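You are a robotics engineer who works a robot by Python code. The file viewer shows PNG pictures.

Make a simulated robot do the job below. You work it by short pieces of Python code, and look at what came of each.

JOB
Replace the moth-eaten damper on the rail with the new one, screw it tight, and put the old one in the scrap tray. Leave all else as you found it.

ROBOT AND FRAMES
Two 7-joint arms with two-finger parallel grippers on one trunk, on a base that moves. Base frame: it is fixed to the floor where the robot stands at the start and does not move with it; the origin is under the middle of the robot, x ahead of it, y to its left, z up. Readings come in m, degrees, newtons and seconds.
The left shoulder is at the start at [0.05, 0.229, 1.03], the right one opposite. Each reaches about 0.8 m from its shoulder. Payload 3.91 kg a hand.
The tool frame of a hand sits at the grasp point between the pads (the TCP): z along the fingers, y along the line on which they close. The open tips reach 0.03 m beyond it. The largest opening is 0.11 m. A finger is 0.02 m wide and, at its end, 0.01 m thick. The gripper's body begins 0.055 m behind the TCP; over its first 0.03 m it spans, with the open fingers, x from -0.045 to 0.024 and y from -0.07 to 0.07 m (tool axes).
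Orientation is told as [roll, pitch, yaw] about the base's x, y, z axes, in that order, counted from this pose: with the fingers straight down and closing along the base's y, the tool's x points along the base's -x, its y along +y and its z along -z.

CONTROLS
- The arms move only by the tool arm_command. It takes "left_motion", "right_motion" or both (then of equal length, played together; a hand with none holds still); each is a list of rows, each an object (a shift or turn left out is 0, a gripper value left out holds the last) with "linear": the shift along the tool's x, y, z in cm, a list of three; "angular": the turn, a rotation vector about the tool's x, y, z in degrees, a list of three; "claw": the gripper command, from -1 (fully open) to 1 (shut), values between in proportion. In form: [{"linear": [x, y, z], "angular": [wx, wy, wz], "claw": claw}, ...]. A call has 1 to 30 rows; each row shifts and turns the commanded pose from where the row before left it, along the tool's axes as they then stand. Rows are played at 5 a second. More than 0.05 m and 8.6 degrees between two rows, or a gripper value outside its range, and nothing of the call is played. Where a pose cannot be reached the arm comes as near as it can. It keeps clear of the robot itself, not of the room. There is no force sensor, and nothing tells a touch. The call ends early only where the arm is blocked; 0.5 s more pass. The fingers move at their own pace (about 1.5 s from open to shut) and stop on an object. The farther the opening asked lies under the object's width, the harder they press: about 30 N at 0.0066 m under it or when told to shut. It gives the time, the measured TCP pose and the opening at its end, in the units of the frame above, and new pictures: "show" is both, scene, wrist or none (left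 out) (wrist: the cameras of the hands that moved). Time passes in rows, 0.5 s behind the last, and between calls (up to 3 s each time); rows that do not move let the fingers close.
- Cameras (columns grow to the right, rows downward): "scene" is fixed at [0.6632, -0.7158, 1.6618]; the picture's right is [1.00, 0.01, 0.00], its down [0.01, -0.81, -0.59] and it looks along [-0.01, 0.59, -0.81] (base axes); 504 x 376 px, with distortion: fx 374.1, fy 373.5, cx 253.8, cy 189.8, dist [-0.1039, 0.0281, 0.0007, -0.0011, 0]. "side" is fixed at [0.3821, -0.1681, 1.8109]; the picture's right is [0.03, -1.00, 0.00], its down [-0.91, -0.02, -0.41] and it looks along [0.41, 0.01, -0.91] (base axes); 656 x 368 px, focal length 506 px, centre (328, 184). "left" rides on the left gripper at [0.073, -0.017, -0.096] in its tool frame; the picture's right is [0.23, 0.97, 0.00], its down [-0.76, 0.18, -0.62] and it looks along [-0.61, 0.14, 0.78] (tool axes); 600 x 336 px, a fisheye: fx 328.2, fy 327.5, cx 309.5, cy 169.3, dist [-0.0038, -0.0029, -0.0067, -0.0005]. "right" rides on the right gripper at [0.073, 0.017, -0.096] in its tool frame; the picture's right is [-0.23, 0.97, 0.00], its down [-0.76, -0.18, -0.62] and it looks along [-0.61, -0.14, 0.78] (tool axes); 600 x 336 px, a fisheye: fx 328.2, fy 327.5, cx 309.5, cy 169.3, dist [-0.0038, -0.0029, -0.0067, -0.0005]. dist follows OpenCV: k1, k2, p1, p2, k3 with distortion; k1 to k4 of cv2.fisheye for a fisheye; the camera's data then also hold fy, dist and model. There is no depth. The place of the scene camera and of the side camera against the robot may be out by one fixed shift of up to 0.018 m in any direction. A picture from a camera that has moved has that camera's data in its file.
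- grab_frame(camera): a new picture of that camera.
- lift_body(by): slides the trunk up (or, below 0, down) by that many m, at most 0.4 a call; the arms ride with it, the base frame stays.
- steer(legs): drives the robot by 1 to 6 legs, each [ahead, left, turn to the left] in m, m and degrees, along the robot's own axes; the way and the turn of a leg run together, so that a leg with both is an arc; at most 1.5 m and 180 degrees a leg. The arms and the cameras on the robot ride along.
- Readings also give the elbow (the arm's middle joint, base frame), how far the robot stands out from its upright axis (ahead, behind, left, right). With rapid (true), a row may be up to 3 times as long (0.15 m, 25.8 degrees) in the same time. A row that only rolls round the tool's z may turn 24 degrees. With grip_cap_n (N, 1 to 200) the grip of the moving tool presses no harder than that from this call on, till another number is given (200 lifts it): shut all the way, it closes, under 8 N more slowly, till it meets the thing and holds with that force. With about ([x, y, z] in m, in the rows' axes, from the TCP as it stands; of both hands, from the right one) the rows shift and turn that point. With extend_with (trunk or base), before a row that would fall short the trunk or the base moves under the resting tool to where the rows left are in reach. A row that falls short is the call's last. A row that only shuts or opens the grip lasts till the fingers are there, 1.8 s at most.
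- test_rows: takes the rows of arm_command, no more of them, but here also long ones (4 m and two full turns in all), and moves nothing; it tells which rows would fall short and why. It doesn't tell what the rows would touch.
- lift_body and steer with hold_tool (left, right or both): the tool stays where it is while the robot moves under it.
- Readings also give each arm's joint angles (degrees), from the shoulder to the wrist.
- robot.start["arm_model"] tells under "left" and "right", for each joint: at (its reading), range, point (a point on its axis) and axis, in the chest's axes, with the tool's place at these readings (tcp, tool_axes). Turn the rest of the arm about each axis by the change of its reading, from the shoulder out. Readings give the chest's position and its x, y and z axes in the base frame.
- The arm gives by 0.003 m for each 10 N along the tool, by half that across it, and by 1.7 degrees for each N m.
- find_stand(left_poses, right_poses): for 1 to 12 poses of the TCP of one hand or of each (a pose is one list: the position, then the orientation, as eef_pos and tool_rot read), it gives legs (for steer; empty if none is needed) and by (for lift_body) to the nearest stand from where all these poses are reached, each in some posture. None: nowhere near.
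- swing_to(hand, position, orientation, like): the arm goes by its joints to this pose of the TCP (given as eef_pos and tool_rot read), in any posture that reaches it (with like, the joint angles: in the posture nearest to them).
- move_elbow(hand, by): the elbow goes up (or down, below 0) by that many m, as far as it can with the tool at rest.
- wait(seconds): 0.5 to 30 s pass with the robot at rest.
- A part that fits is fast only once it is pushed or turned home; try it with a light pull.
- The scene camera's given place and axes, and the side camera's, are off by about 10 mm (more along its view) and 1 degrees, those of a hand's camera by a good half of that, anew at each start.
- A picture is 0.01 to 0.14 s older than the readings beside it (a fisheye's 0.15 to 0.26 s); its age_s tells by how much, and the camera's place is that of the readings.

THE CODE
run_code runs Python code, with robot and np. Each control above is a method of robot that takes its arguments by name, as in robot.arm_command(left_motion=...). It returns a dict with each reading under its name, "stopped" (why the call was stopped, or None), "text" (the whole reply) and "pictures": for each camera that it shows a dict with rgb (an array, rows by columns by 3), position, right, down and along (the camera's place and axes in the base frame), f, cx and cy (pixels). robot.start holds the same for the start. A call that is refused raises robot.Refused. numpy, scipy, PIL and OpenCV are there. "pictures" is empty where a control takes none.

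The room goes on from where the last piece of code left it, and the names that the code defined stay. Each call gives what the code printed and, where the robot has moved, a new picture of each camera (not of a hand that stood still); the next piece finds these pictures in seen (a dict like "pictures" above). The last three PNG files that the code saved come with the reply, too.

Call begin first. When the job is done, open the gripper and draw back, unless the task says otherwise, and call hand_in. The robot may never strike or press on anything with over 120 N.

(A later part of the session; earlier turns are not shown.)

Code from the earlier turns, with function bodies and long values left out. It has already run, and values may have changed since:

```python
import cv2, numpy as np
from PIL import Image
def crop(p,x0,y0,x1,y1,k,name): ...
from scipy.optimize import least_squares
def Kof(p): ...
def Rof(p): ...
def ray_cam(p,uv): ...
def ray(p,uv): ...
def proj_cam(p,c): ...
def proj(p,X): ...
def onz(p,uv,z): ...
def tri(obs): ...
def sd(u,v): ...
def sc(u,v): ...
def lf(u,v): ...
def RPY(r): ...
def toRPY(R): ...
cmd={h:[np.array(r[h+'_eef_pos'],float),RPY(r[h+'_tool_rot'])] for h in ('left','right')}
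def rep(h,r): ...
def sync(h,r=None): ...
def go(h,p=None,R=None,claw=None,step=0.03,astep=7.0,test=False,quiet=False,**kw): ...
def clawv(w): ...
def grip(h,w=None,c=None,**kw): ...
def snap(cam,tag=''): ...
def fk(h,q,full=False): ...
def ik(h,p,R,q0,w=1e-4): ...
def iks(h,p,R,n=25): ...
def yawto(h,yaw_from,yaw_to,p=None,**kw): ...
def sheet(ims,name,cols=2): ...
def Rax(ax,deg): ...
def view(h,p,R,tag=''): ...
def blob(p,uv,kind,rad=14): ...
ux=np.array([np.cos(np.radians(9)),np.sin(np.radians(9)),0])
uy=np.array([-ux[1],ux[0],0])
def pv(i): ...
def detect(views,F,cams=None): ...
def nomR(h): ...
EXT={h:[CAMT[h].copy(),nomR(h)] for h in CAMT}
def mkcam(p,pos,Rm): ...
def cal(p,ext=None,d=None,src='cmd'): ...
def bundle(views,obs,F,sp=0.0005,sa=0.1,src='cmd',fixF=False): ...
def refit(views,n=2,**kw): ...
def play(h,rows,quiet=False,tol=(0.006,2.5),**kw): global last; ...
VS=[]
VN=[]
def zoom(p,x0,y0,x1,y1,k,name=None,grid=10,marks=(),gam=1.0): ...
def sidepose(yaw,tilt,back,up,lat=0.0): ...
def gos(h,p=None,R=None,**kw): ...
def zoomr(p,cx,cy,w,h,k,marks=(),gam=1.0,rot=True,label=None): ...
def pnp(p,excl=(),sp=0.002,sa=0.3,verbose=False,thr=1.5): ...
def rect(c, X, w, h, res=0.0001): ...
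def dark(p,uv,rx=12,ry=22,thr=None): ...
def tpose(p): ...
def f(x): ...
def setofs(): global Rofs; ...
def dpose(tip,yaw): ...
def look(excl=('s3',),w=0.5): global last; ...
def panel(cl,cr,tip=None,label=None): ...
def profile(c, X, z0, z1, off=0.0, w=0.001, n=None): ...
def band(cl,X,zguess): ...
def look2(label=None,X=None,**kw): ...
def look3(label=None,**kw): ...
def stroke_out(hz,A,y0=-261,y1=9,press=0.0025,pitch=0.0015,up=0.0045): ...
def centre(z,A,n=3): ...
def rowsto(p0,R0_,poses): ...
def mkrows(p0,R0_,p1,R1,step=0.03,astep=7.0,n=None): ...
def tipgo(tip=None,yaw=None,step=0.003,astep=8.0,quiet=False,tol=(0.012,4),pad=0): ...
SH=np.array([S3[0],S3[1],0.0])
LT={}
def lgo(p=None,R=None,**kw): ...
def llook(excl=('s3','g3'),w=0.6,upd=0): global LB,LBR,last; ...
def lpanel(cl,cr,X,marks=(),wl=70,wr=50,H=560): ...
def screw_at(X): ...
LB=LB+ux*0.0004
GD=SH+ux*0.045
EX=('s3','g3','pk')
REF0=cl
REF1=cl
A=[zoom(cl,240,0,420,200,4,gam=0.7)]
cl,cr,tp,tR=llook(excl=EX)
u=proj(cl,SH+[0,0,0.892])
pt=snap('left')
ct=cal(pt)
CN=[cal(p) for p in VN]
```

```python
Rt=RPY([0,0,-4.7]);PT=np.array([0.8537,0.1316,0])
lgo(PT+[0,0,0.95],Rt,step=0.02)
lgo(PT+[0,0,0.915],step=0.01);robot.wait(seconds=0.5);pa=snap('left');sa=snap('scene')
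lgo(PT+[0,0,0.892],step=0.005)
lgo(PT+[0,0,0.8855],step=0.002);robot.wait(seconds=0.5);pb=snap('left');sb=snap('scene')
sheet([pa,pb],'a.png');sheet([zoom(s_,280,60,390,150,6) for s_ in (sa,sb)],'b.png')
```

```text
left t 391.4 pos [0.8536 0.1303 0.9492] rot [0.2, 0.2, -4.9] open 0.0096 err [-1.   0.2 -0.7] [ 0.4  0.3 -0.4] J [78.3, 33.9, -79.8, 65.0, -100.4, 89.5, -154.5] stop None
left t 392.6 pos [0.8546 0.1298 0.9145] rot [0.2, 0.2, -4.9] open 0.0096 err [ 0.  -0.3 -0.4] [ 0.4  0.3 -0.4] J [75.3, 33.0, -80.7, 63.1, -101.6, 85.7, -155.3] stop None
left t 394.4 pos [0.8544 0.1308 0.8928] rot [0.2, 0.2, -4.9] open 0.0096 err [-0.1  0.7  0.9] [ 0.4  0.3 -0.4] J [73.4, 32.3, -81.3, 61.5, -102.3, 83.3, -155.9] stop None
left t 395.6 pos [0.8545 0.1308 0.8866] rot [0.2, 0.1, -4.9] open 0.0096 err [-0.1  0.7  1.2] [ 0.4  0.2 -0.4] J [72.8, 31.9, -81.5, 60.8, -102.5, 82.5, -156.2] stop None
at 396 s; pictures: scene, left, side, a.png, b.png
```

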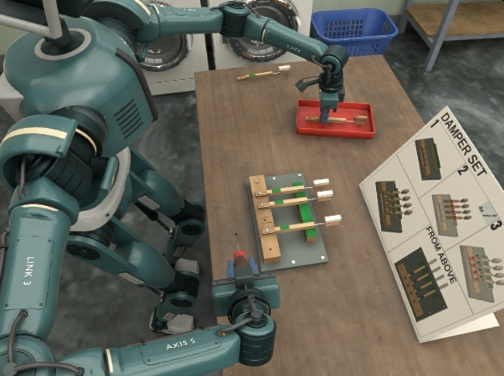

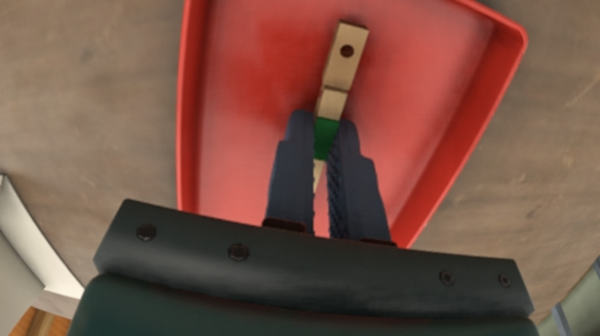

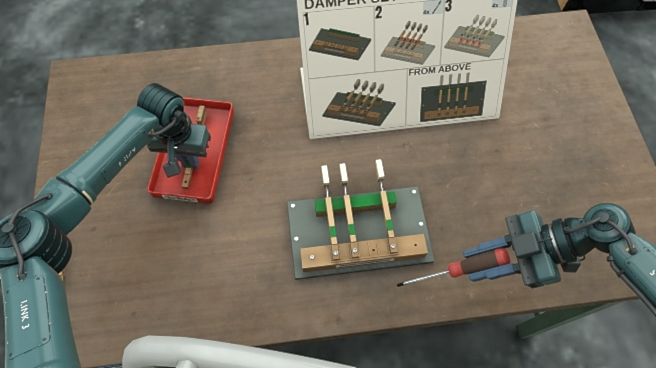

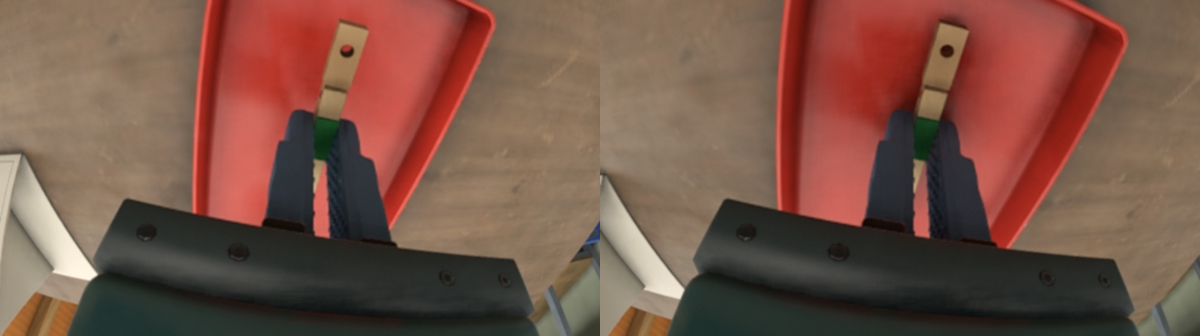

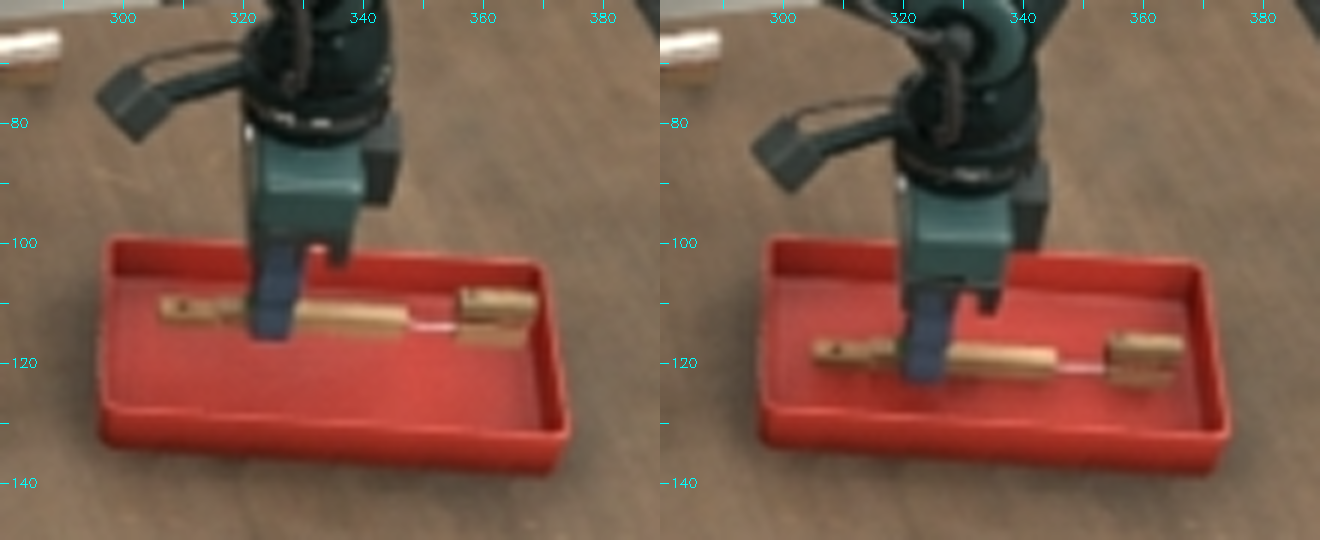

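```python
lgo(PT+[0,0,0.884],step=0.001)
grip('left',w=0.03)
lgo(PT+[0,0,0.92],step=0.008)
lgo(PT+[0,0,0.99],step=0.02)
robot.wait(seconds=0.5);pa=snap('left')
an=13.94;dn=np.array([np.cos(np.radians(an)),np.sin(np.radians(an)),0]);Rn=RPY([0,0,an])
GN=np.array([0.593,0.3401,0])+dn*0.045
lgo(GN+[0,0,0.96],Rn,step=0.025)
lgo(GN+[0,0,0.905],step=0.01);last=robot.wait(seconds=0.6);pb=snap('left');cb=cal(pb)
sheet([pa,pb],'a.png')
h=blob(pb,proj(cb,[0.593,0.3401,0.8588]),'hole',14);g=blob(pb,proj(cb,[0.6325,0.35,0.8635]),'green',30)
print(h,g);Hh=onz(cb,h[0],0.8588);Gg=onz(cb,g[0],0.8635);print(Hh,Gg,np.degrees(np.arctan2(*(Gg-Hh)[1::-1])),np.linalg.norm((Gg-Hh)[:2]))
tp,tR=pb['cmd']['left'];print('tool',tR.T@(Hh-tp),tR.T@(Gg-tp))
tp,tR=tpose(REF1);hh=blob(REF1,(346.5,50.5),'hole',14);print(hh,tR.T@(onz(REF1,hh[0],0.9014)-tp),onz(REF1,hh[0],0.9014)-SH)
```

```text
left t 396.6 pos [0.8547 0.1305 0.8859] rot [0.2, 0.1, -4.9] open 0.0096 err [0.1 0.4 2. ] [ 0.4  0.2 -0.4] J [72.8, 31.9, -81.5, 60.7, -102.5, 82.4, -156.2] stop None
left t 397.1 pos [0.8533 0.1321 0.8846] rot [0.2, 0.1, -4.9] open 0.0306 err [-1.3  2.   0.7] [ 0.4  0.2 -0.4] J [72.7, 31.8, -81.5, 60.6, -102.6, 82.3, -156.2] stop None
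left t 398.5 pos [0.8537 0.1306 0.9228] rot [0.2, 0.0, -4.9] open 0.0306 err [-0.9  0.5  2.9] [ 0.4  0.1 -0.4] J [75.9, 33.3, -80.7, 63.6, -101.4, 86.2, -155.0] stop None
left t 399.6 pos [0.853  0.1317 0.9904] rot [0.2, 0.0, -4.9] open 0.0306 err [-1.5  1.6  0.5] [ 0.4  0.1 -0.4] J [82.1, 34.6, -78.8, 66.3, -98.8, 93.6, -154.0] stop None
left t 403.1 pos [0.6364 0.3502 0.9631] rot [-0.1, -0.1, 13.6] open 0.0306 err [-1.1  0.7  3.2] [ 0.2  0.  -0.5] J [68.5, 89.2, -76.7, 106.0, -92.5, 82.1, -149.4] stop None
left t 404.6 pos [0.6378 0.3514 0.9081] rot [-0.1, 0.1, 14.2] open 0.0306 err [0.2 2.  3.2] [0.1 0.2 0.1] J [62.9, 86.8, -80.4, 103.3, -95.6, 73.3, -148.6] stop None
(array([346.2698,  35.1791]), 91.625) (array([323.8112, 111.8385]), 678.125)
[0.5929 0.3399 0.8588] [0.6321 0.3496 0.8635] 13.952898120320759 0.04040848689469972
tool [0.0457 0.0018 0.046 ] [0.0053 0.0017 0.0414]
(array([346.5545,  50.767 ]), 130.25) [ 0.0449 -0.0001  0.022 ] [-0.0002 -0.0001  0.9014]
at 405 s; pictures: scene, left, side, a.png
```

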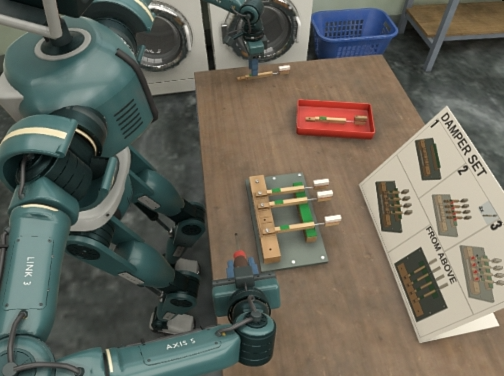

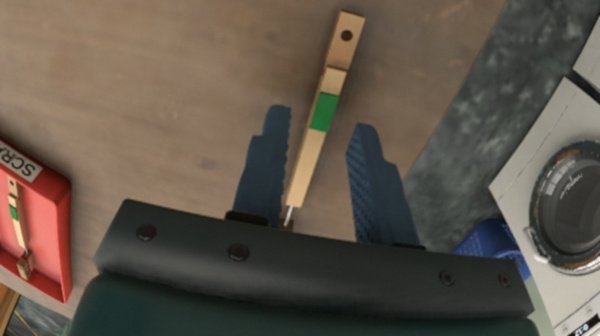

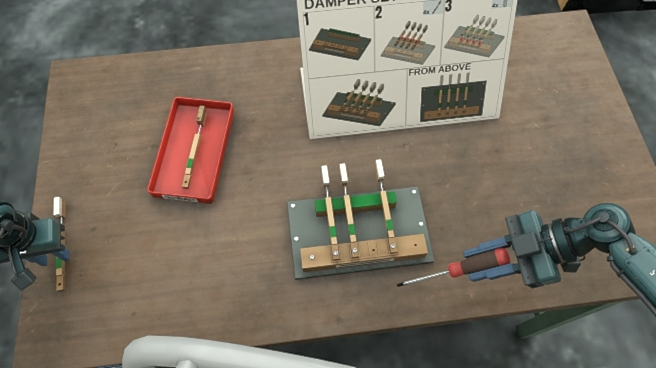

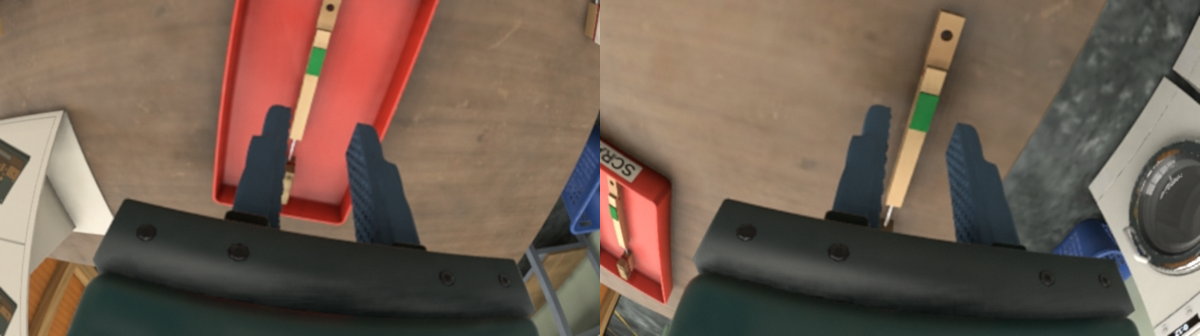

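```python
def feats(p):
    h=blob(p,(346,48),'hole',16);g=blob(p,(325,137),'green',34);return h,g
print('ref',feats(REF0))
tp,tR=cmd['left']
go('left',tp+tR@np.array([0.0008,0.0019,0.012]),step=0.004,claw=clawv(0.022))
go('left',cmd['left'][0]+[0,0,-0.011],step=0.003);last=robot.wait(seconds=0.6);pb=snap('left');print(feats(pb))
sheet([zoom(x,240,0,420,220,4,gam=0.7) for x in (REF0,pb)],'a.png')
```

```text
ref ((array([347.3456,  49.5801]), 131.0625), (array([321.7179, 137.429 ]), 883.3125))
left t 406.3 pos [0.6353 0.352  0.8944] rot [-0.1, 0.0, 14.2] open 0.0219 err [-1.1  1.   1.5] [0.1 0.1 0.1] J [61.6, 86.5, -81.2, 102.6, -96.1, 71.3, -148.8] stop None
left t 407.4 pos [0.6361 0.3523 0.8847] rot [-0.1, 0.0, 14.1] open 0.0219 err [-0.3  1.3  2.8] [0.1 0.1 0. ] J [60.6, 85.8, -81.8, 101.9, -96.7, 69.7, -148.6] stop None
((array([346.4049,  50.2587]), 127.6875), (array([320.9379, 135.9584]), 844.875))
at 408 s; pictures: scene, left, side, a.png
```

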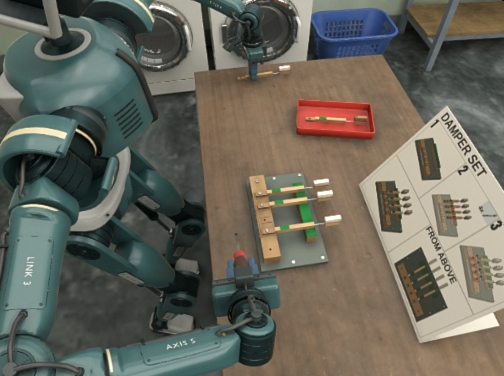

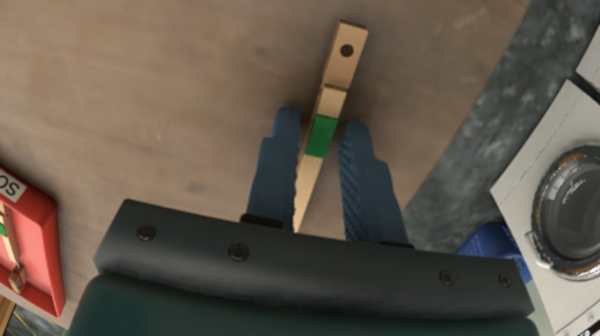

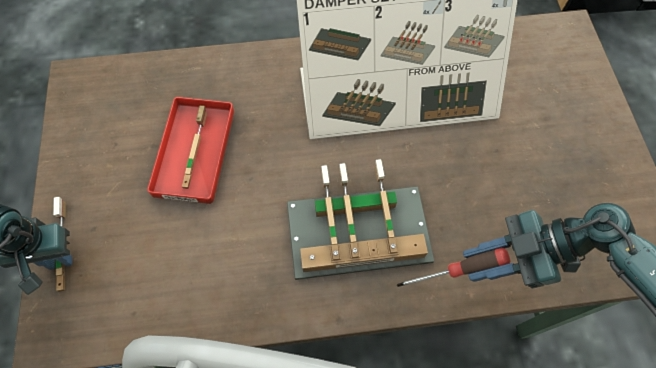

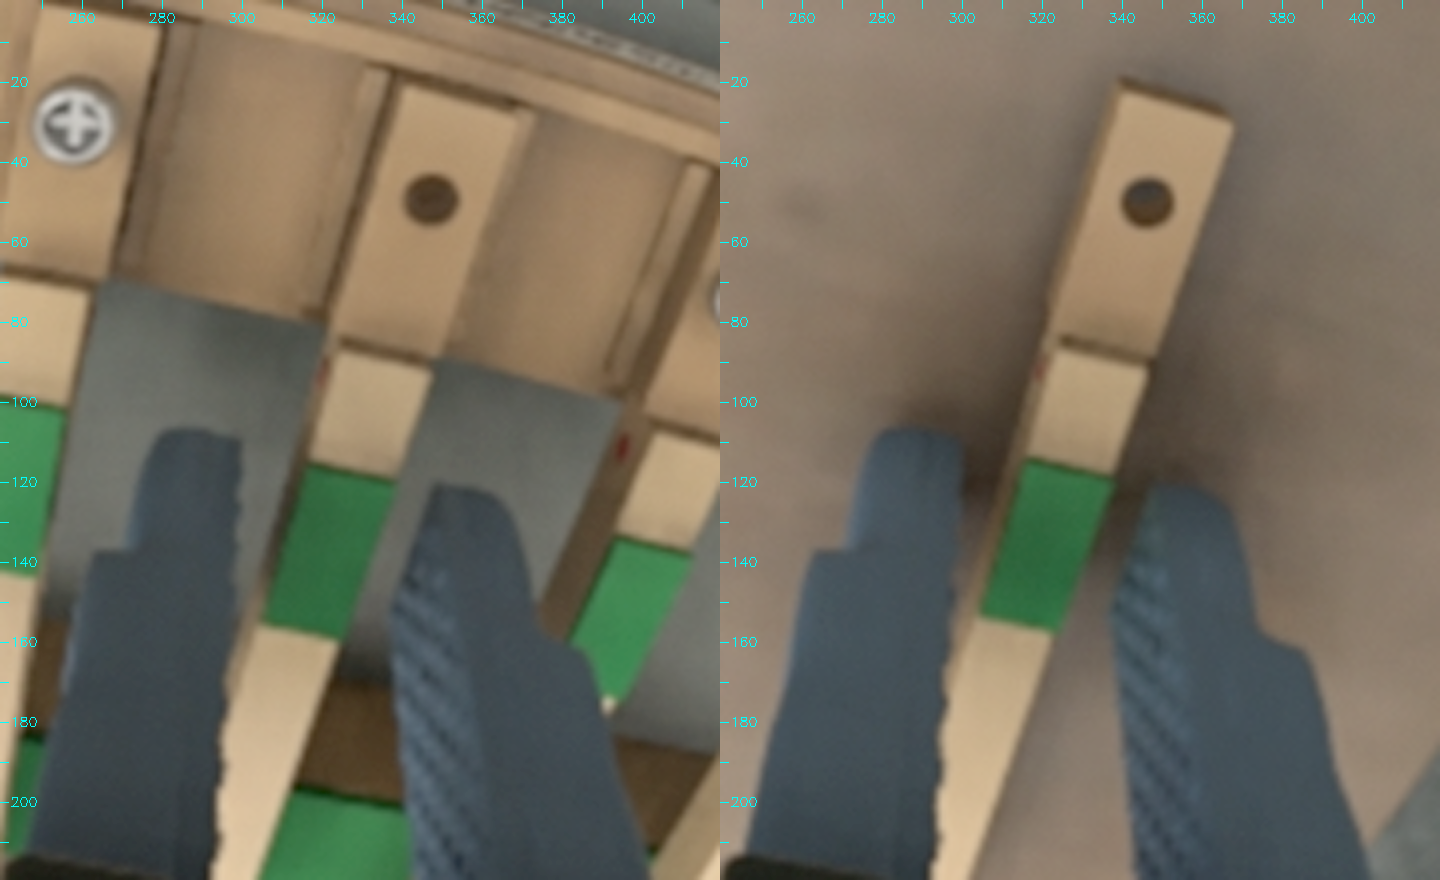

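```python
cT=mkcam(pb,EXT['left'][0],EXT['left'][1])
def ontz(uv,z):
    o,d=ray(cT,uv);return o+d*(z-o[2])/d[2]
tp,tR=tpose(REF0);h0,g0=feats(REF0)
H0=tR.T@(onz(REF0,h0[0],0.9014)-tp);G0t=tR.T@(onz(REF0,g0[0],0.9061)-tp);print(H0,G0t)
def inhand(p):
    h,g=feats(p)
    s=least_squares(lambda x:np.r_[proj(cT,H0+x[:3]+[0,x[3],0])-h[0],proj(cT,G0t+x[:3])-g[0]],np.zeros(4),x_scale=1e-3);return s.x
x=inhand(pb);print(x*1000)
go('left',cmd['left'][0]+cmd['left'][1]@np.array([x[0],x[1],min(x[2],0.0025)-0.0004]),step=0.0015)
last=robot.wait(seconds=0.6);pb=snap('left');print(inhand(pb)*1000)
grip('left',c=1,grip_cap_n=20);last=robot.wait(seconds=1.0);pc=snap('left')
go('left',cmd['left'][0]+[0,0,0.02],step=0.004);last=robot.wait(seconds=0.6);pd=snap('left')
print(feats(REF1),feats(pc),feats(pd))
sheet([zoom(x,240,0,420,220,3,gam=0.7) for x in (REF1,pc,pd)],'a.png',3)
```

```text
[0.0455 0.     0.0219] [0.0049 0.0002 0.0172]
[-1.2568  0.0426  3.162   0.2393]
left t 408.7 pos [0.6379 0.3536 0.8832] rot [-0.1, 0.0, 14.2] open 0.0219 err [0.3 2.3 3.4] [0.1 0.1 0.1] J [60.4, 85.5, -81.8, 101.3, -96.7, 69.5, -148.9] stop None
[ 0.1828 -0.775   1.2875  0.2619]
left t 410.4 pos [0.6377 0.3537 0.8832] rot [-0.1, 0.0, 14.2] open 0.0095 err [0.1 2.4 3.4] [0.1 0.1 0.1] J [60.4, 85.5, -81.8, 101.3, -96.7, 69.5, -148.9] stop None
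left t 412.8 pos [0.6363 0.3527 0.9027] rot [0.0, 0.0, 14.2] open 0.0094 err [-1.3  1.4  2.9] [0.2 0.2 0.1] J [61.9, 86.6, -80.0, 102.7, -95.7, 72.6, -148.9] stop None
((array([346.5511,  50.7726]), 130.8125), (array([323.7164, 136.7567]), 726.0)) ((array([346.4515,  48.0651]), 129.625), (array([323.9845, 134.1759]), 765.4375)) ((array([346.5517,  48.2987]), 126.8125), (array([323.9929, 134.0735]), 757.75))
at 413 s; pictures: scene, left, side, a.png
```

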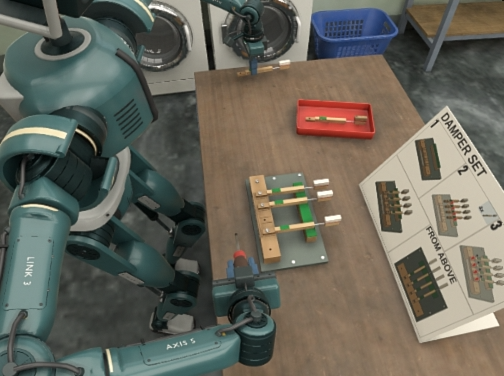

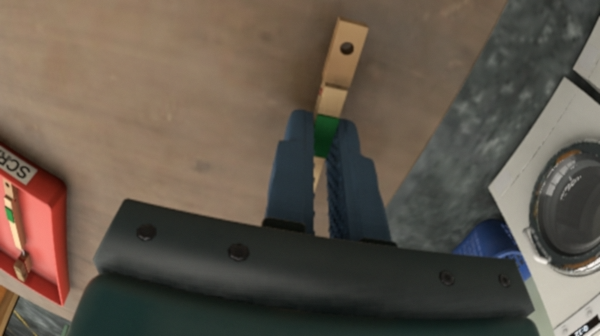

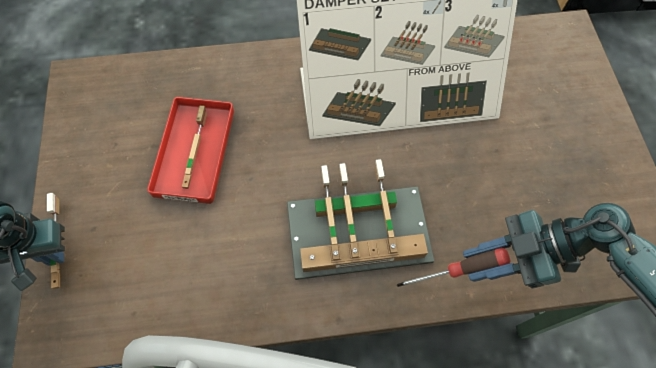

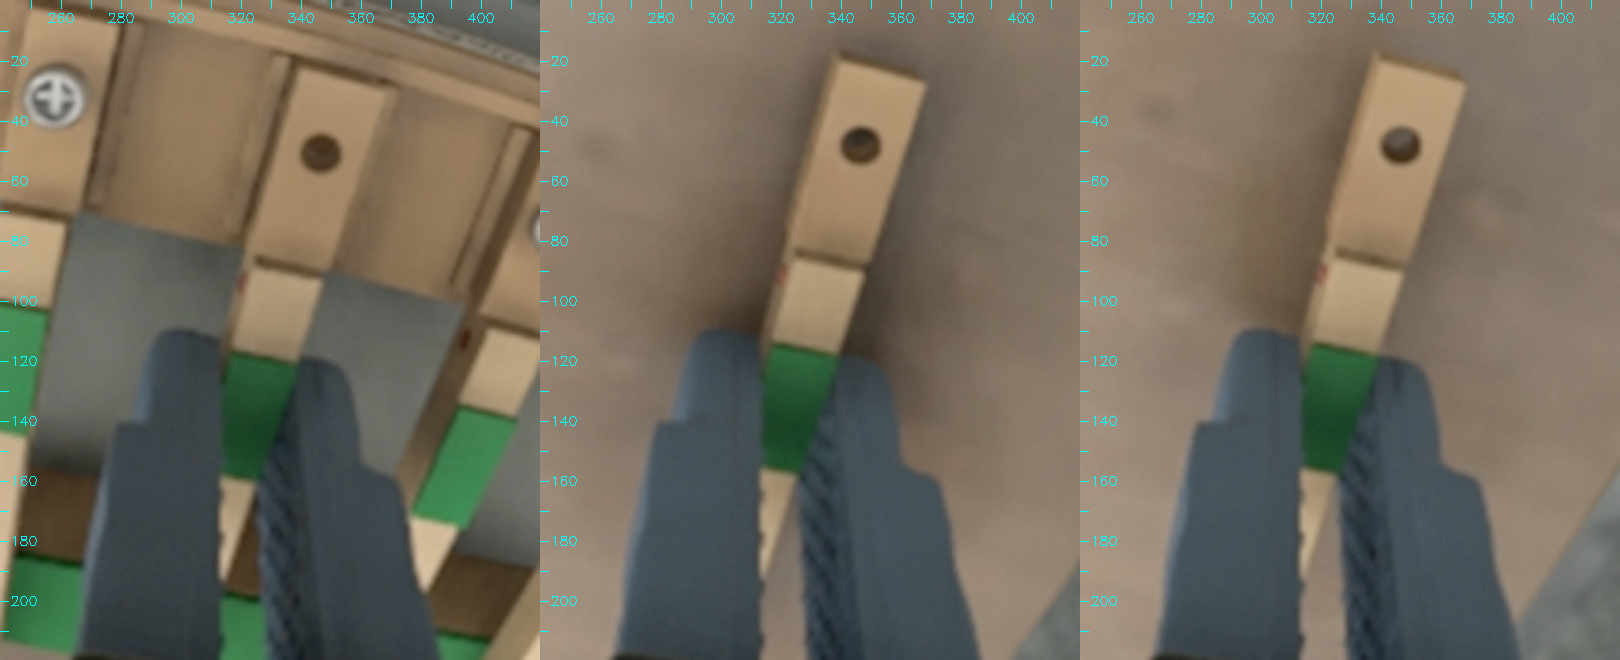

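```python
HT=ontz((346.5,48.1),0.0232);print(HT)
go('left',cmd['left'][0]+[0,0,0.11],step=0.015)
Rd=RPY([0,0,9.08]);LT['R']=Rd
def dam_at(dz): return SH+[0,0,0.9014+dz]-Rd@HT
lgo([0.69,0.05,1.0],Rd,step=0.025)
lgo(dam_at(0.07),step=0.025)
lgo(dam_at(0.03),step=0.01)
cl,cr,tp,tR=llook(excl=EX,upd=0.8)
lgo(dam_at(0.012),step=0.004)
cl,cr,tp,tR=llook(excl=EX,upd=0.7)
print(feats(cl))
zoom(cl,240,0,420,200,5,'a.png',gam=0.7,marks=[proj(cl,SH+[0,0,0.892])])
u=proj(cr,SH+ux*0.06+[0,0,0.91]);Image.fromarray(zoomr(cr,u[0],u[1],220,120,5)).save('b.png')
```

```text
[ 0.0456 -0.0002  0.0232]
left t 415.3 pos [0.6384 0.3521 1.0121] rot [0.0, 0.0, 14.2] open 0.0094 err [0.8 0.8 2.3] [0.2 0.2 0.1] J [70.0, 89.7, -69.2, 106.2, -89.9, 90.7, -149.2] stop None
left t 418.4 pos [0.6906 0.0494 1.0028] rot [0.1, 0.2, 9.5] open 0.0094 err [-0.3  0.9  3. ] [0.3 0.4 0.3] J [76.8, 44.5, -75.4, 112.1, -96.7, 98.5, -104.6] stop None
left t 421.2 pos [ 0.7119 -0.239   0.9955] rot [0.1, 0.2, 9.5] open 0.0094 err [-0.6  1.2  1.1] [0.3 0.4 0.3] J [81.5, -7.8, -81.5, 69.8, -101.2, 96.3, -94.1] stop None
left t 422.3 pos [ 0.713  -0.2396  0.9555] rot [0.0, 0.1, 9.5] open 0.0094 err [0.5 0.6 1.1] [0.2 0.3 0.3] J [78.0, -7.7, -84.5, 69.0, -103.5, 92.3, -94.7] stop None
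10 ['s1', 'g1', 's2', 'g2', 's4', 'g4', 'b1', 'b2', 'b3', 'b4'] [-0.22  1.89 -0.01  0.24  0.35  0.05] 0.15
  err ux,uy,z mm [ 0.67  0.32 -0.19] rot [0.02 0.19 0.21] open 0.0094
left t 424.4 pos [ 0.7101 -0.239   0.9363] rot [0.0, -0.3, 8.9] open 0.0094 err [-1.9  1.5 -0.3] [ 0.3  0.  -0.2] J [76.5, -7.8, -86.0, 68.6, -104.8, 90.4, -95.1] stop None
10 ['s1', 'g1', 's2', 'g2', 's4', 'g4', 'b1', 'b2', 'b3', 'b4'] [-0.7   1.34 -0.07  0.24  0.02 -0.28] 0.2
  err ux,uy,z mm [-0.43 -0.43 -0.04] rot [-0.   -0.29 -0.29] open 0.0094
((array([347.0752,  49.4454]), 99.1875), (array([323.9311, 134.0764]), 737.1875))
at 425 s; pictures: scene, left, side, a.png, b.png
```

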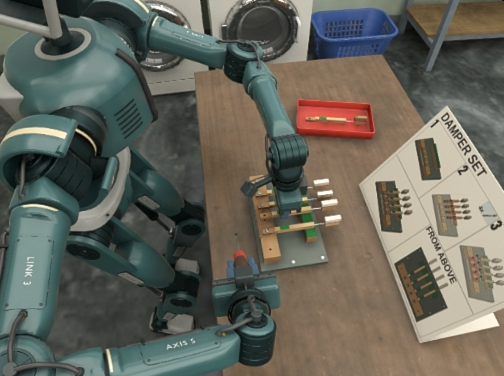

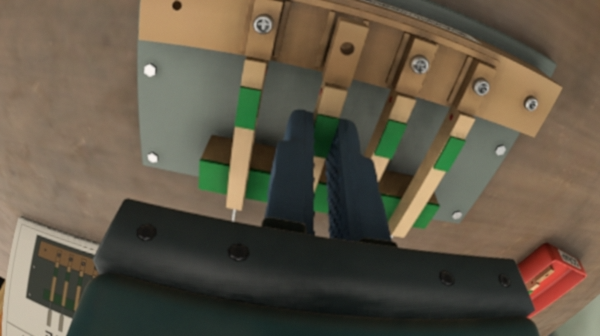

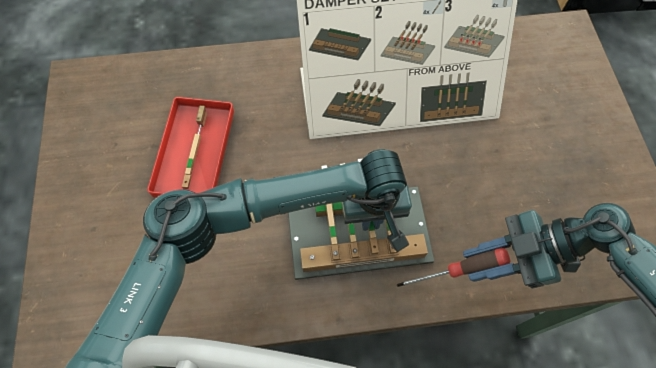

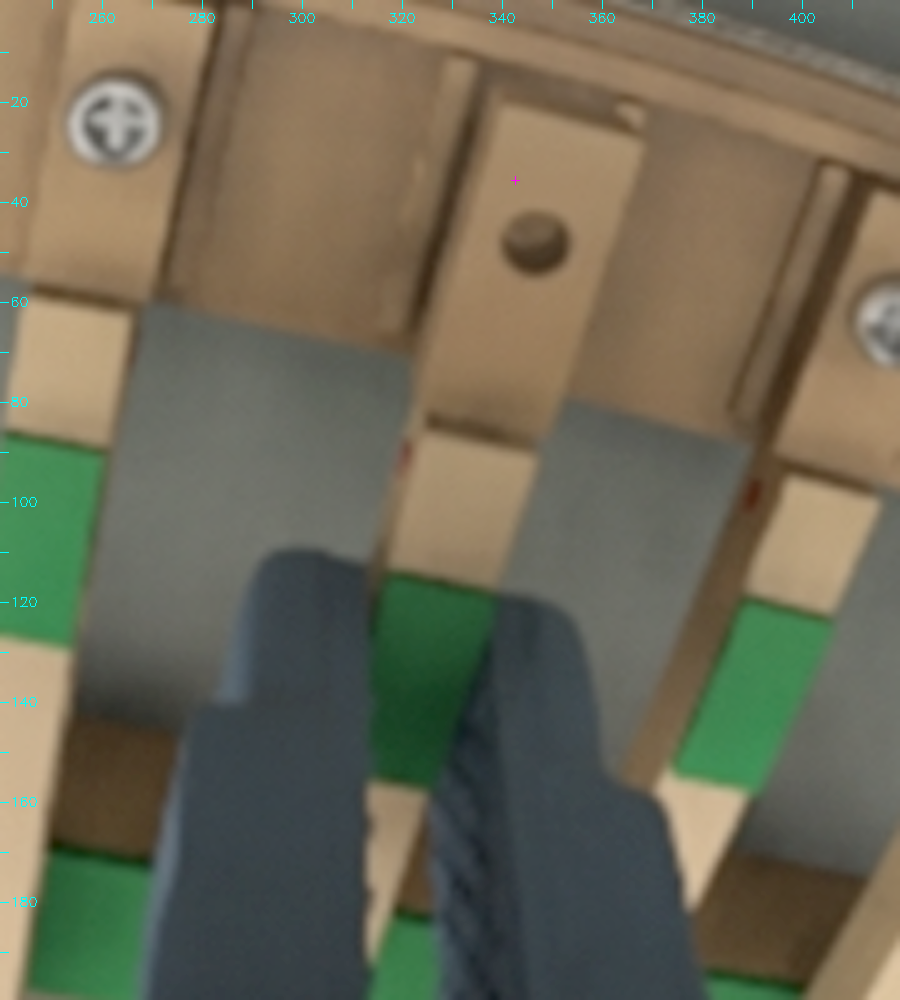

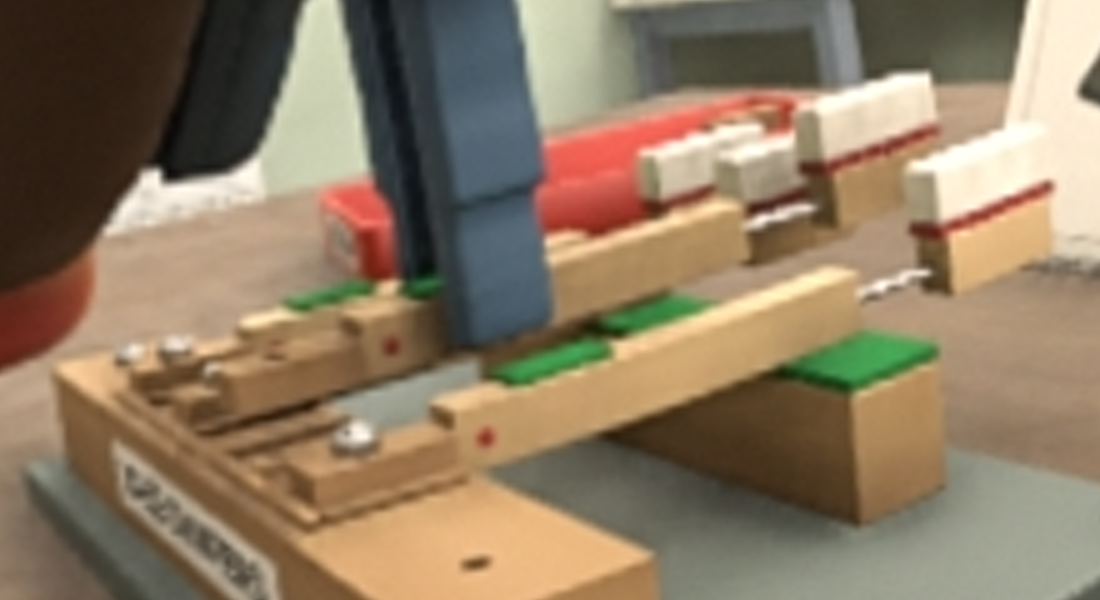

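```python
def holerep(cl,tp,tR):
    e=tp+tR@HT-(SH+[0,0,0.9014]);print('  hole ux,uy,z',(np.array([e@ux,e@uy,e[2]])*1000).round(2),[x[0].round(1) if x else None for x in feats(cl)])
A=[]
for dz,u_ in ((0.006,0.5),(0.004,0),(0.002,0),(0.0005,0)):
    lgo(dam_at(dz),step=0.0015,quiet=True)
    cl,cr,tp,tR=llook(excl=EX,upd=u_);holerep(cl,tp,tR)
    A.append(zoom(cl,300,0,400,130,4,gam=0.7))
sheet(A,'a.png',4)
u=proj(cr,SH+ux*0.06+[0,0,0.91]);Image.fromarray(zoomr(cr,u[0],u[1],220,120,5)).save('b.png')
```

```text
11 ['s1', 'g1', 's2', 'g2', 's4', 'g4', 'hR', 'b1', 'b2', 'b3', 'b4'] [-1.31  1.15 -0.48  0.21  0.32 -0.55] 0.19
  err ux,uy,z mm [-0.75 -0.25 -0.45] rot [-0.02  0.21 -0.36] open 0.0094
  hole ux,uy,z [-0.84  0.04  5.71] [array([346.8,  48.4]), array([323.9, 134.3])]
11 ['s1', 'g1', 's2', 'g2', 's4', 'g4', 'hR', 'b1', 'b2', 'b3', 'b4'] [-1.53  1.93 -0.25  0.22  0.45 -0.19] 0.21
  err ux,uy,z mm [-0.44  0.75 -0.03] rot [-0.01  0.24  0.18] open 0.0094
  hole ux,uy,z [-0.54  0.61  4.16] [array([346.8,  48.3]), array([323.9, 134. ])]
11 ['s1', 'g1', 's2', 'g2', 's4', 'g4', 'hR', 'b1', 'b2', 'b3', 'b4'] [-1.4   1.92  0.5   0.2   0.53 -0.24] 0.21
  err ux,uy,z mm [-0.31  0.71  0.72] rot [-0.03  0.32  0.13] open 0.0094
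  hole ux,uy,z [-0.44  0.61  2.98] [array([346.9,  48.4]), array([323.9, 134.2])]
11 ['s1', 'g1', 's2', 'g2', 's4', 'g4', 'hR', 'b1', 'b2', 'b3', 'b4'] [-1.56  1.85  1.97  0.19  0.22 -0.23] 0.22
  err ux,uy,z mm [-0.47  0.66  2.2 ] rot [-0.04  0.    0.14] open 0.0094
  hole ux,uy,z [-0.48  0.53  2.71] [array([347.2,  48.6]), array([324. , 134.2])]
at 430 s; pictures: scene, left, side, a.png, b.png
```

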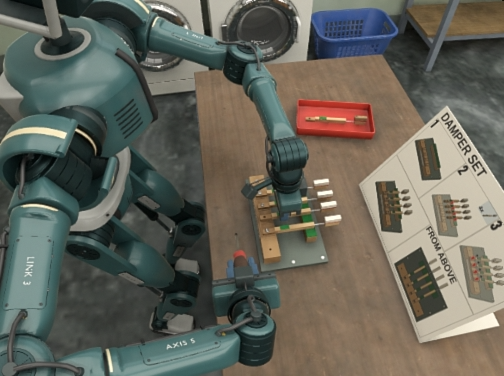

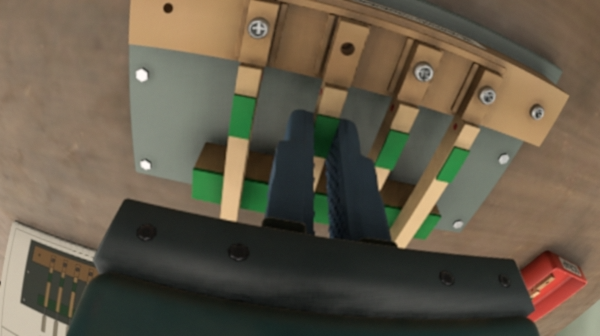

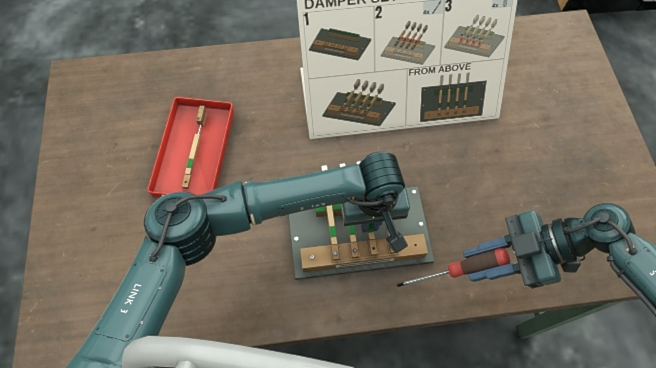

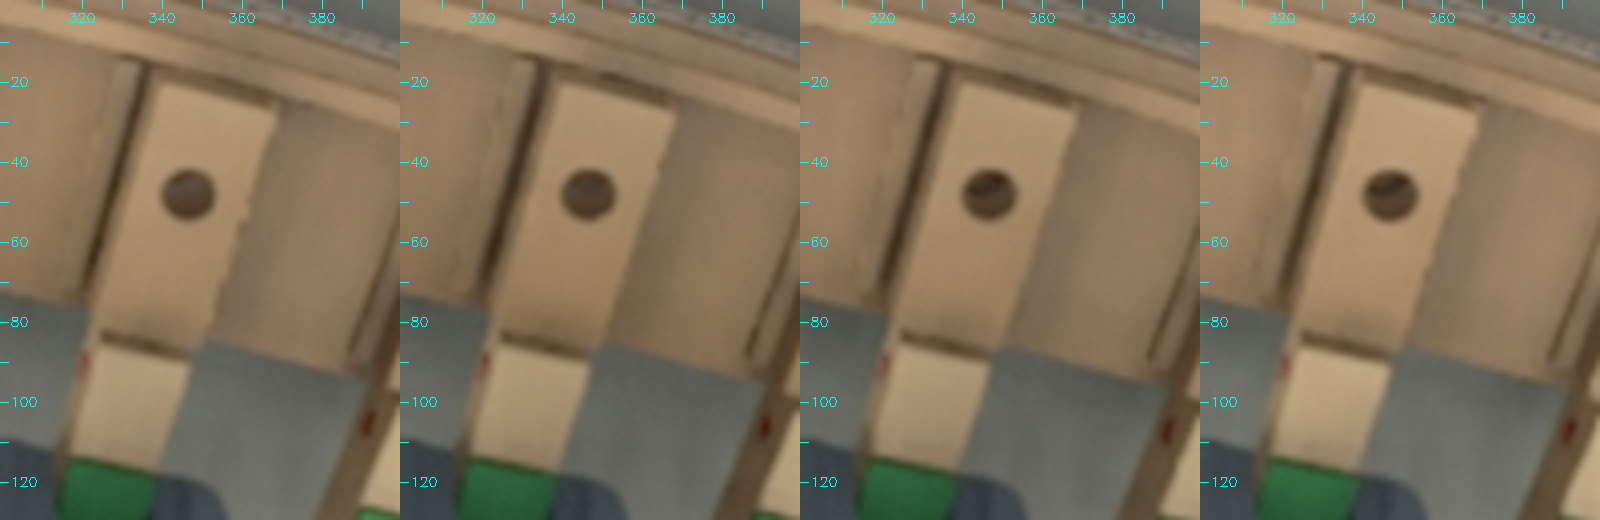

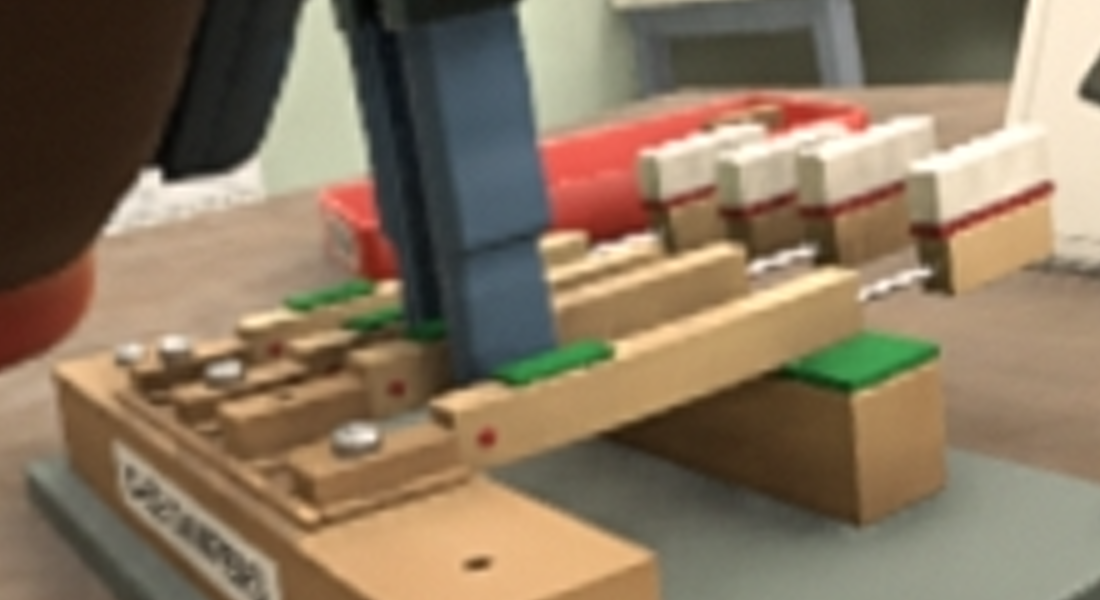

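```python
lgo(dam_at(0.0045),step=0.0015,quiet=True)
LB=LB-ux*0.0008+uy*0.00055
lgo(dam_at(0.0042),quiet=True)
for i in range(4):
    cl,cr,tp,tR=llook(excl=EX);holerep(cl,tp,tR)
    e=tp+tR@HT-(SH+[0,0,0.9014]);ea,eb=e@ux-0.0003,e@uy
    if abs(ea)<0.0003 and abs(eb)<0.00025: break
    LB=LB+0.6*(ea*ux+eb*uy);lgo(quiet=True)
for dz in (0.002,0.0005):
    lgo(dam_at(dz),step=0.001,quiet=True)
    cl,cr,tp,tR=llook(excl=EX);holerep(cl,tp,tR)
sheet([zoom(x,300,0,400,130,6,gam=0.7) for x in (REF1,cl)],'a.png')
```

```text
11 ['s1', 'g1', 's2', 'g2', 's4', 'g4', 'hR', 'b1', 'b2', 'b3', 'b4'] [-1.64  1.02  0.35  0.22  0.08 -0.24] 0.22
  err ux,uy,z mm [ 0.11 -0.73  0.58] rot [-0.01 -0.13  0.13] open 0.0094
  hole ux,uy,z [ 0.16 -0.85  4.68] [array([347.2,  48.6]), array([324. , 134.3])]
10 ['s1', 'g1', 's2', 'g2', 's4', 'g4', 'b1', 'b2', 'b3', 'b4'] [-0.48  1.62  0.29  0.2   0.09 -0.21] 0.19
  err ux,uy,z mm [1.45 0.19 0.51] rot [-0.02 -0.12  0.16] open 0.0094
  hole ux,uy,z [1.5  0.05 4.62] [array([347.2,  48.6]), array([323.9, 134.3])]
10 ['s1', 'g1', 's2', 'g2', 's4', 'g4', 'b1', 'b2', 'b3', 'b4'] [-0.83  1.74  0.18  0.19  0.07 -0.22] 0.2
  err ux,uy,z mm [0.42 0.35 0.4 ] rot [-0.04 -0.15  0.15] open 0.0094
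  hole ux,uy,z [0.47 0.2  4.49] [array([347.2,  48.6]), array([324. , 134.3])]
11 ['s1', 'g1', 's2', 'g2', 's4', 'g4', 'hR', 'b1', 'b2', 'b3', 'b4'] [-0.75  1.78  0.51  0.22  0.11 -0.21] 0.23
  err ux,uy,z mm [0.51 0.38 0.74] rot [-0.01 -0.1   0.16] open 0.0094
  hole ux,uy,z [0.55 0.24 2.66] [array([347.3,  48.6]), array([324. , 134.3])]
11 ['s1', 'g1', 's2', 'g2', 's4', 'g4', 'hR', 'b1', 'b2', 'b3', 'b4'] [-0.67  1.78  1.68  0.18  0.2  -0.25] 0.2
  err ux,uy,z mm [0.6  0.35 1.91] rot [-0.05 -0.01  0.12] open 0.0094
  hole ux,uy,z [0.6  0.23 2.41] [array([347.2,  48.7]), array([323.9, 134.3])]
at 437 s; pictures: scene, side, a.png
```

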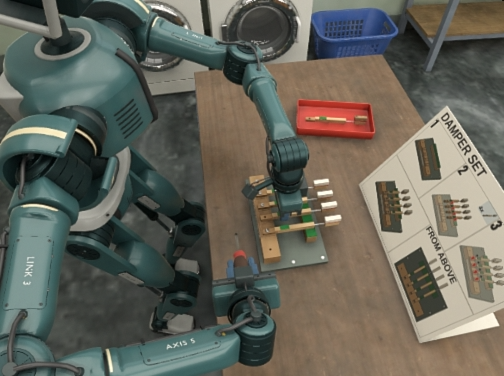

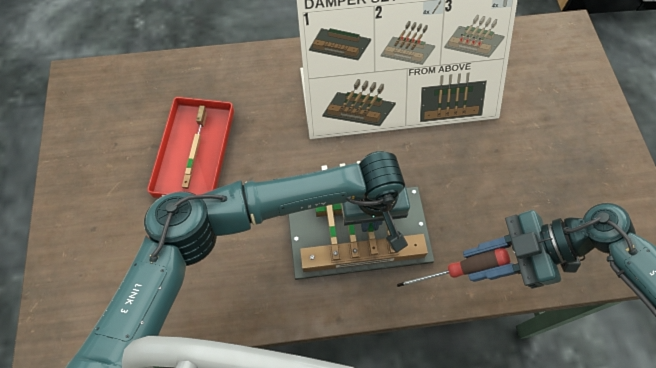

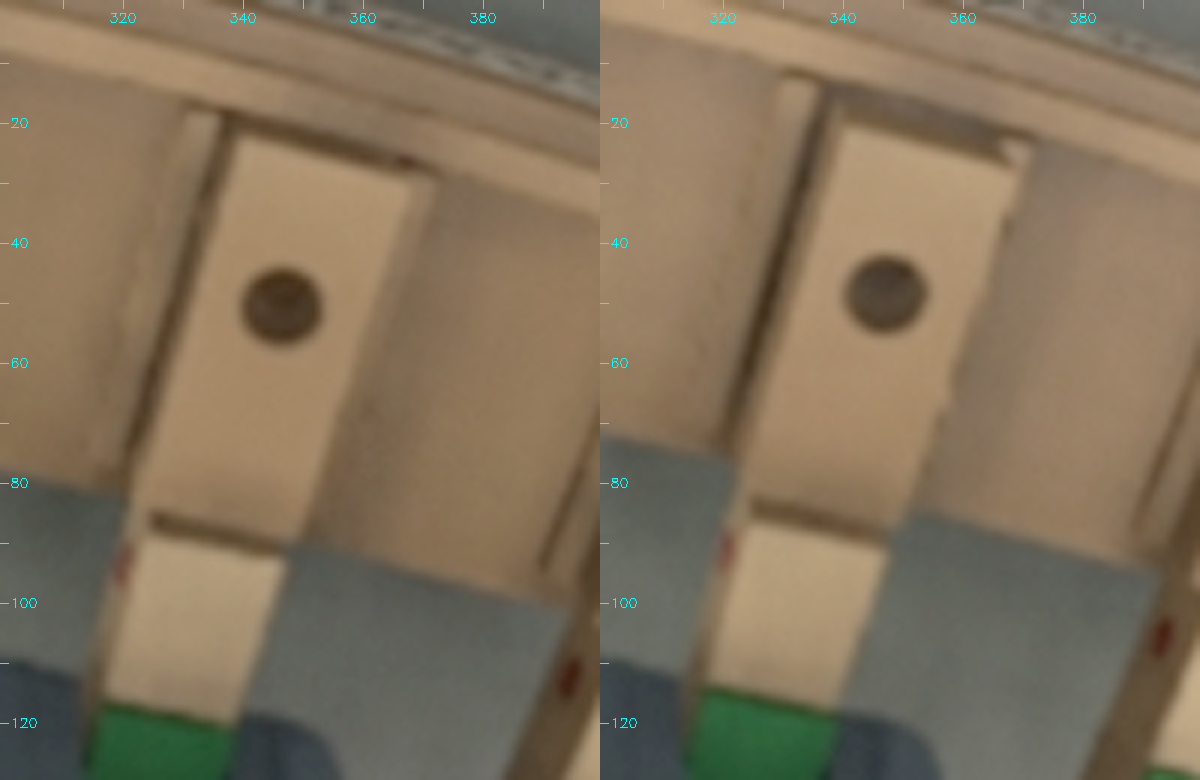

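```python
HT=ontz((347.2,48.65),0.0230);print(HT)
LB=LB+(LT['p']-dam_at(0.0005))*0  # keep bias
base=LT['p'].copy()+[0,0,0.0006]
for i in range(1,7):
    lgo(base-uy*0.0003*i-ux*0.0001*min(i,2),quiet=True)
    cl,cr,tp,tR=llook(excl=EX);holerep(cl,tp,tR)
    if (tp+tR@HT)[2]-0.9014<0.0018: break
sheet([zoom(x,300,0,400,130,6,gam=0.7) for x in (REF1,cl)],'a.png')
```

```text
[0.0455 0.0001 0.023 ]
11 ['s1', 'g1', 's2', 'g2', 's4', 'g4', 'hR', 'b1', 'b2', 'b3', 'b4'] [-0.83  1.01 -0.09  0.24  0.1  -0.27] 0.2
  err ux,uy,z mm [ 0.32 -0.38  0.13] rot [ 0.01 -0.11  0.1 ] open 0.0094
  hole ux,uy,z [ 0.36 -0.46  1.34] [array([347.3,  48.7]), array([324. , 134.5])]
at 438 s; pictures: scene, side, a.png
```

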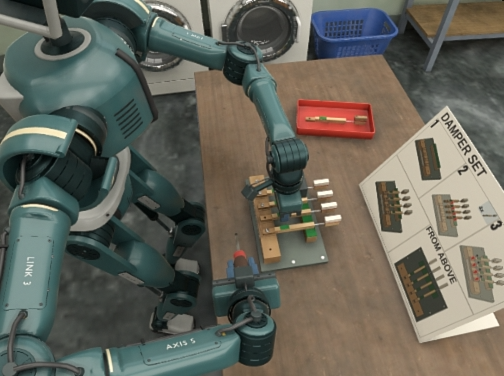

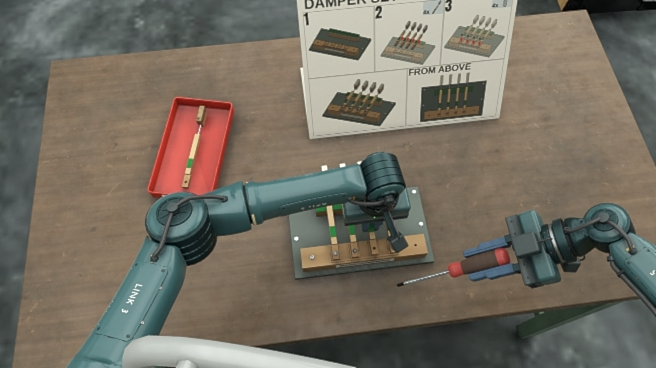

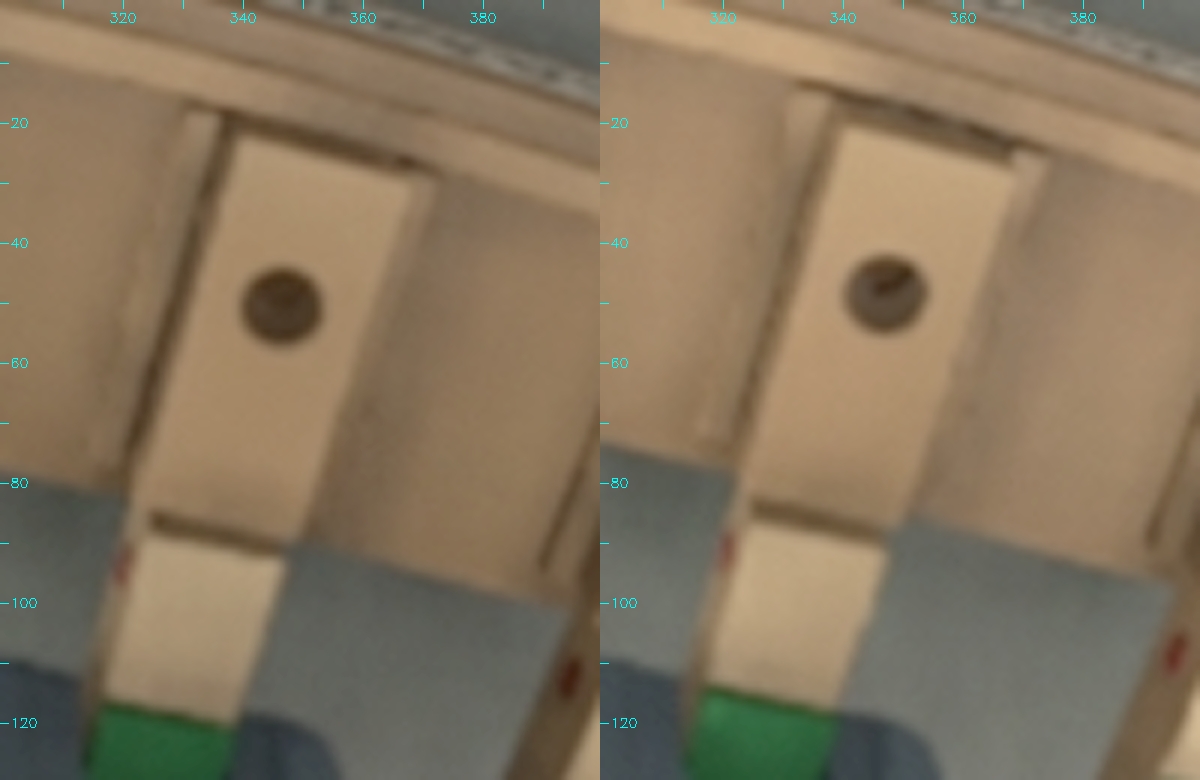

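```python
lgo(LT['p']+[0,0,-0.0008]+uy*0.0001,quiet=True)
cl,cr,tp,tR=llook(excl=EX);holerep(cl,tp,tR)
lgo(LT['p']+[0,0,-0.0008]-ux*0.0003,quiet=True)
cl,cr,tp,tR=llook(excl=EX);holerep(cl,tp,tR)
sheet([zoom(x,300,0,400,130,6,gam=0.7) for x in (REF1,cl)],'a.png')
u=proj(cr,SH+ux*0.06+[0,0,0.91]);Image.fromarray(zoomr(cr,u[0],u[1],220,120,5)).save('b.png')
```

```text
11 ['s1', 'g1', 's2', 'g2', 's4', 'g4', 'hR', 'b1', 'b2', 'b3', 'b4'] [-0.66  1.63  0.03  0.15  0.04 -0.2 ] 0.23
  err ux,uy,z mm [0.58 0.2  0.26] rot [-0.08 -0.17  0.17] open 0.0094
  hole ux,uy,z [0.64 0.13 0.64] [array([347.3,  48.7]), array([324. , 134.4])]
11 ['s1', 'g1', 's2', 'g2', 's4', 'g4', 'hR', 'b1', 'b2', 'b3', 'b4'] [-1.08  1.59  0.45  0.23 -0.2  -0.18] 0.25
  err ux,uy,z mm [0.16 0.23 0.68] rot [-0.   -0.41  0.19] open 0.0094
  hole ux,uy,z [0.02 0.15 0.05] [array([347.2,  48.7]), array([324. , 134.4])]
at 440 s; pictures: scene, side, a.png, b.png
```

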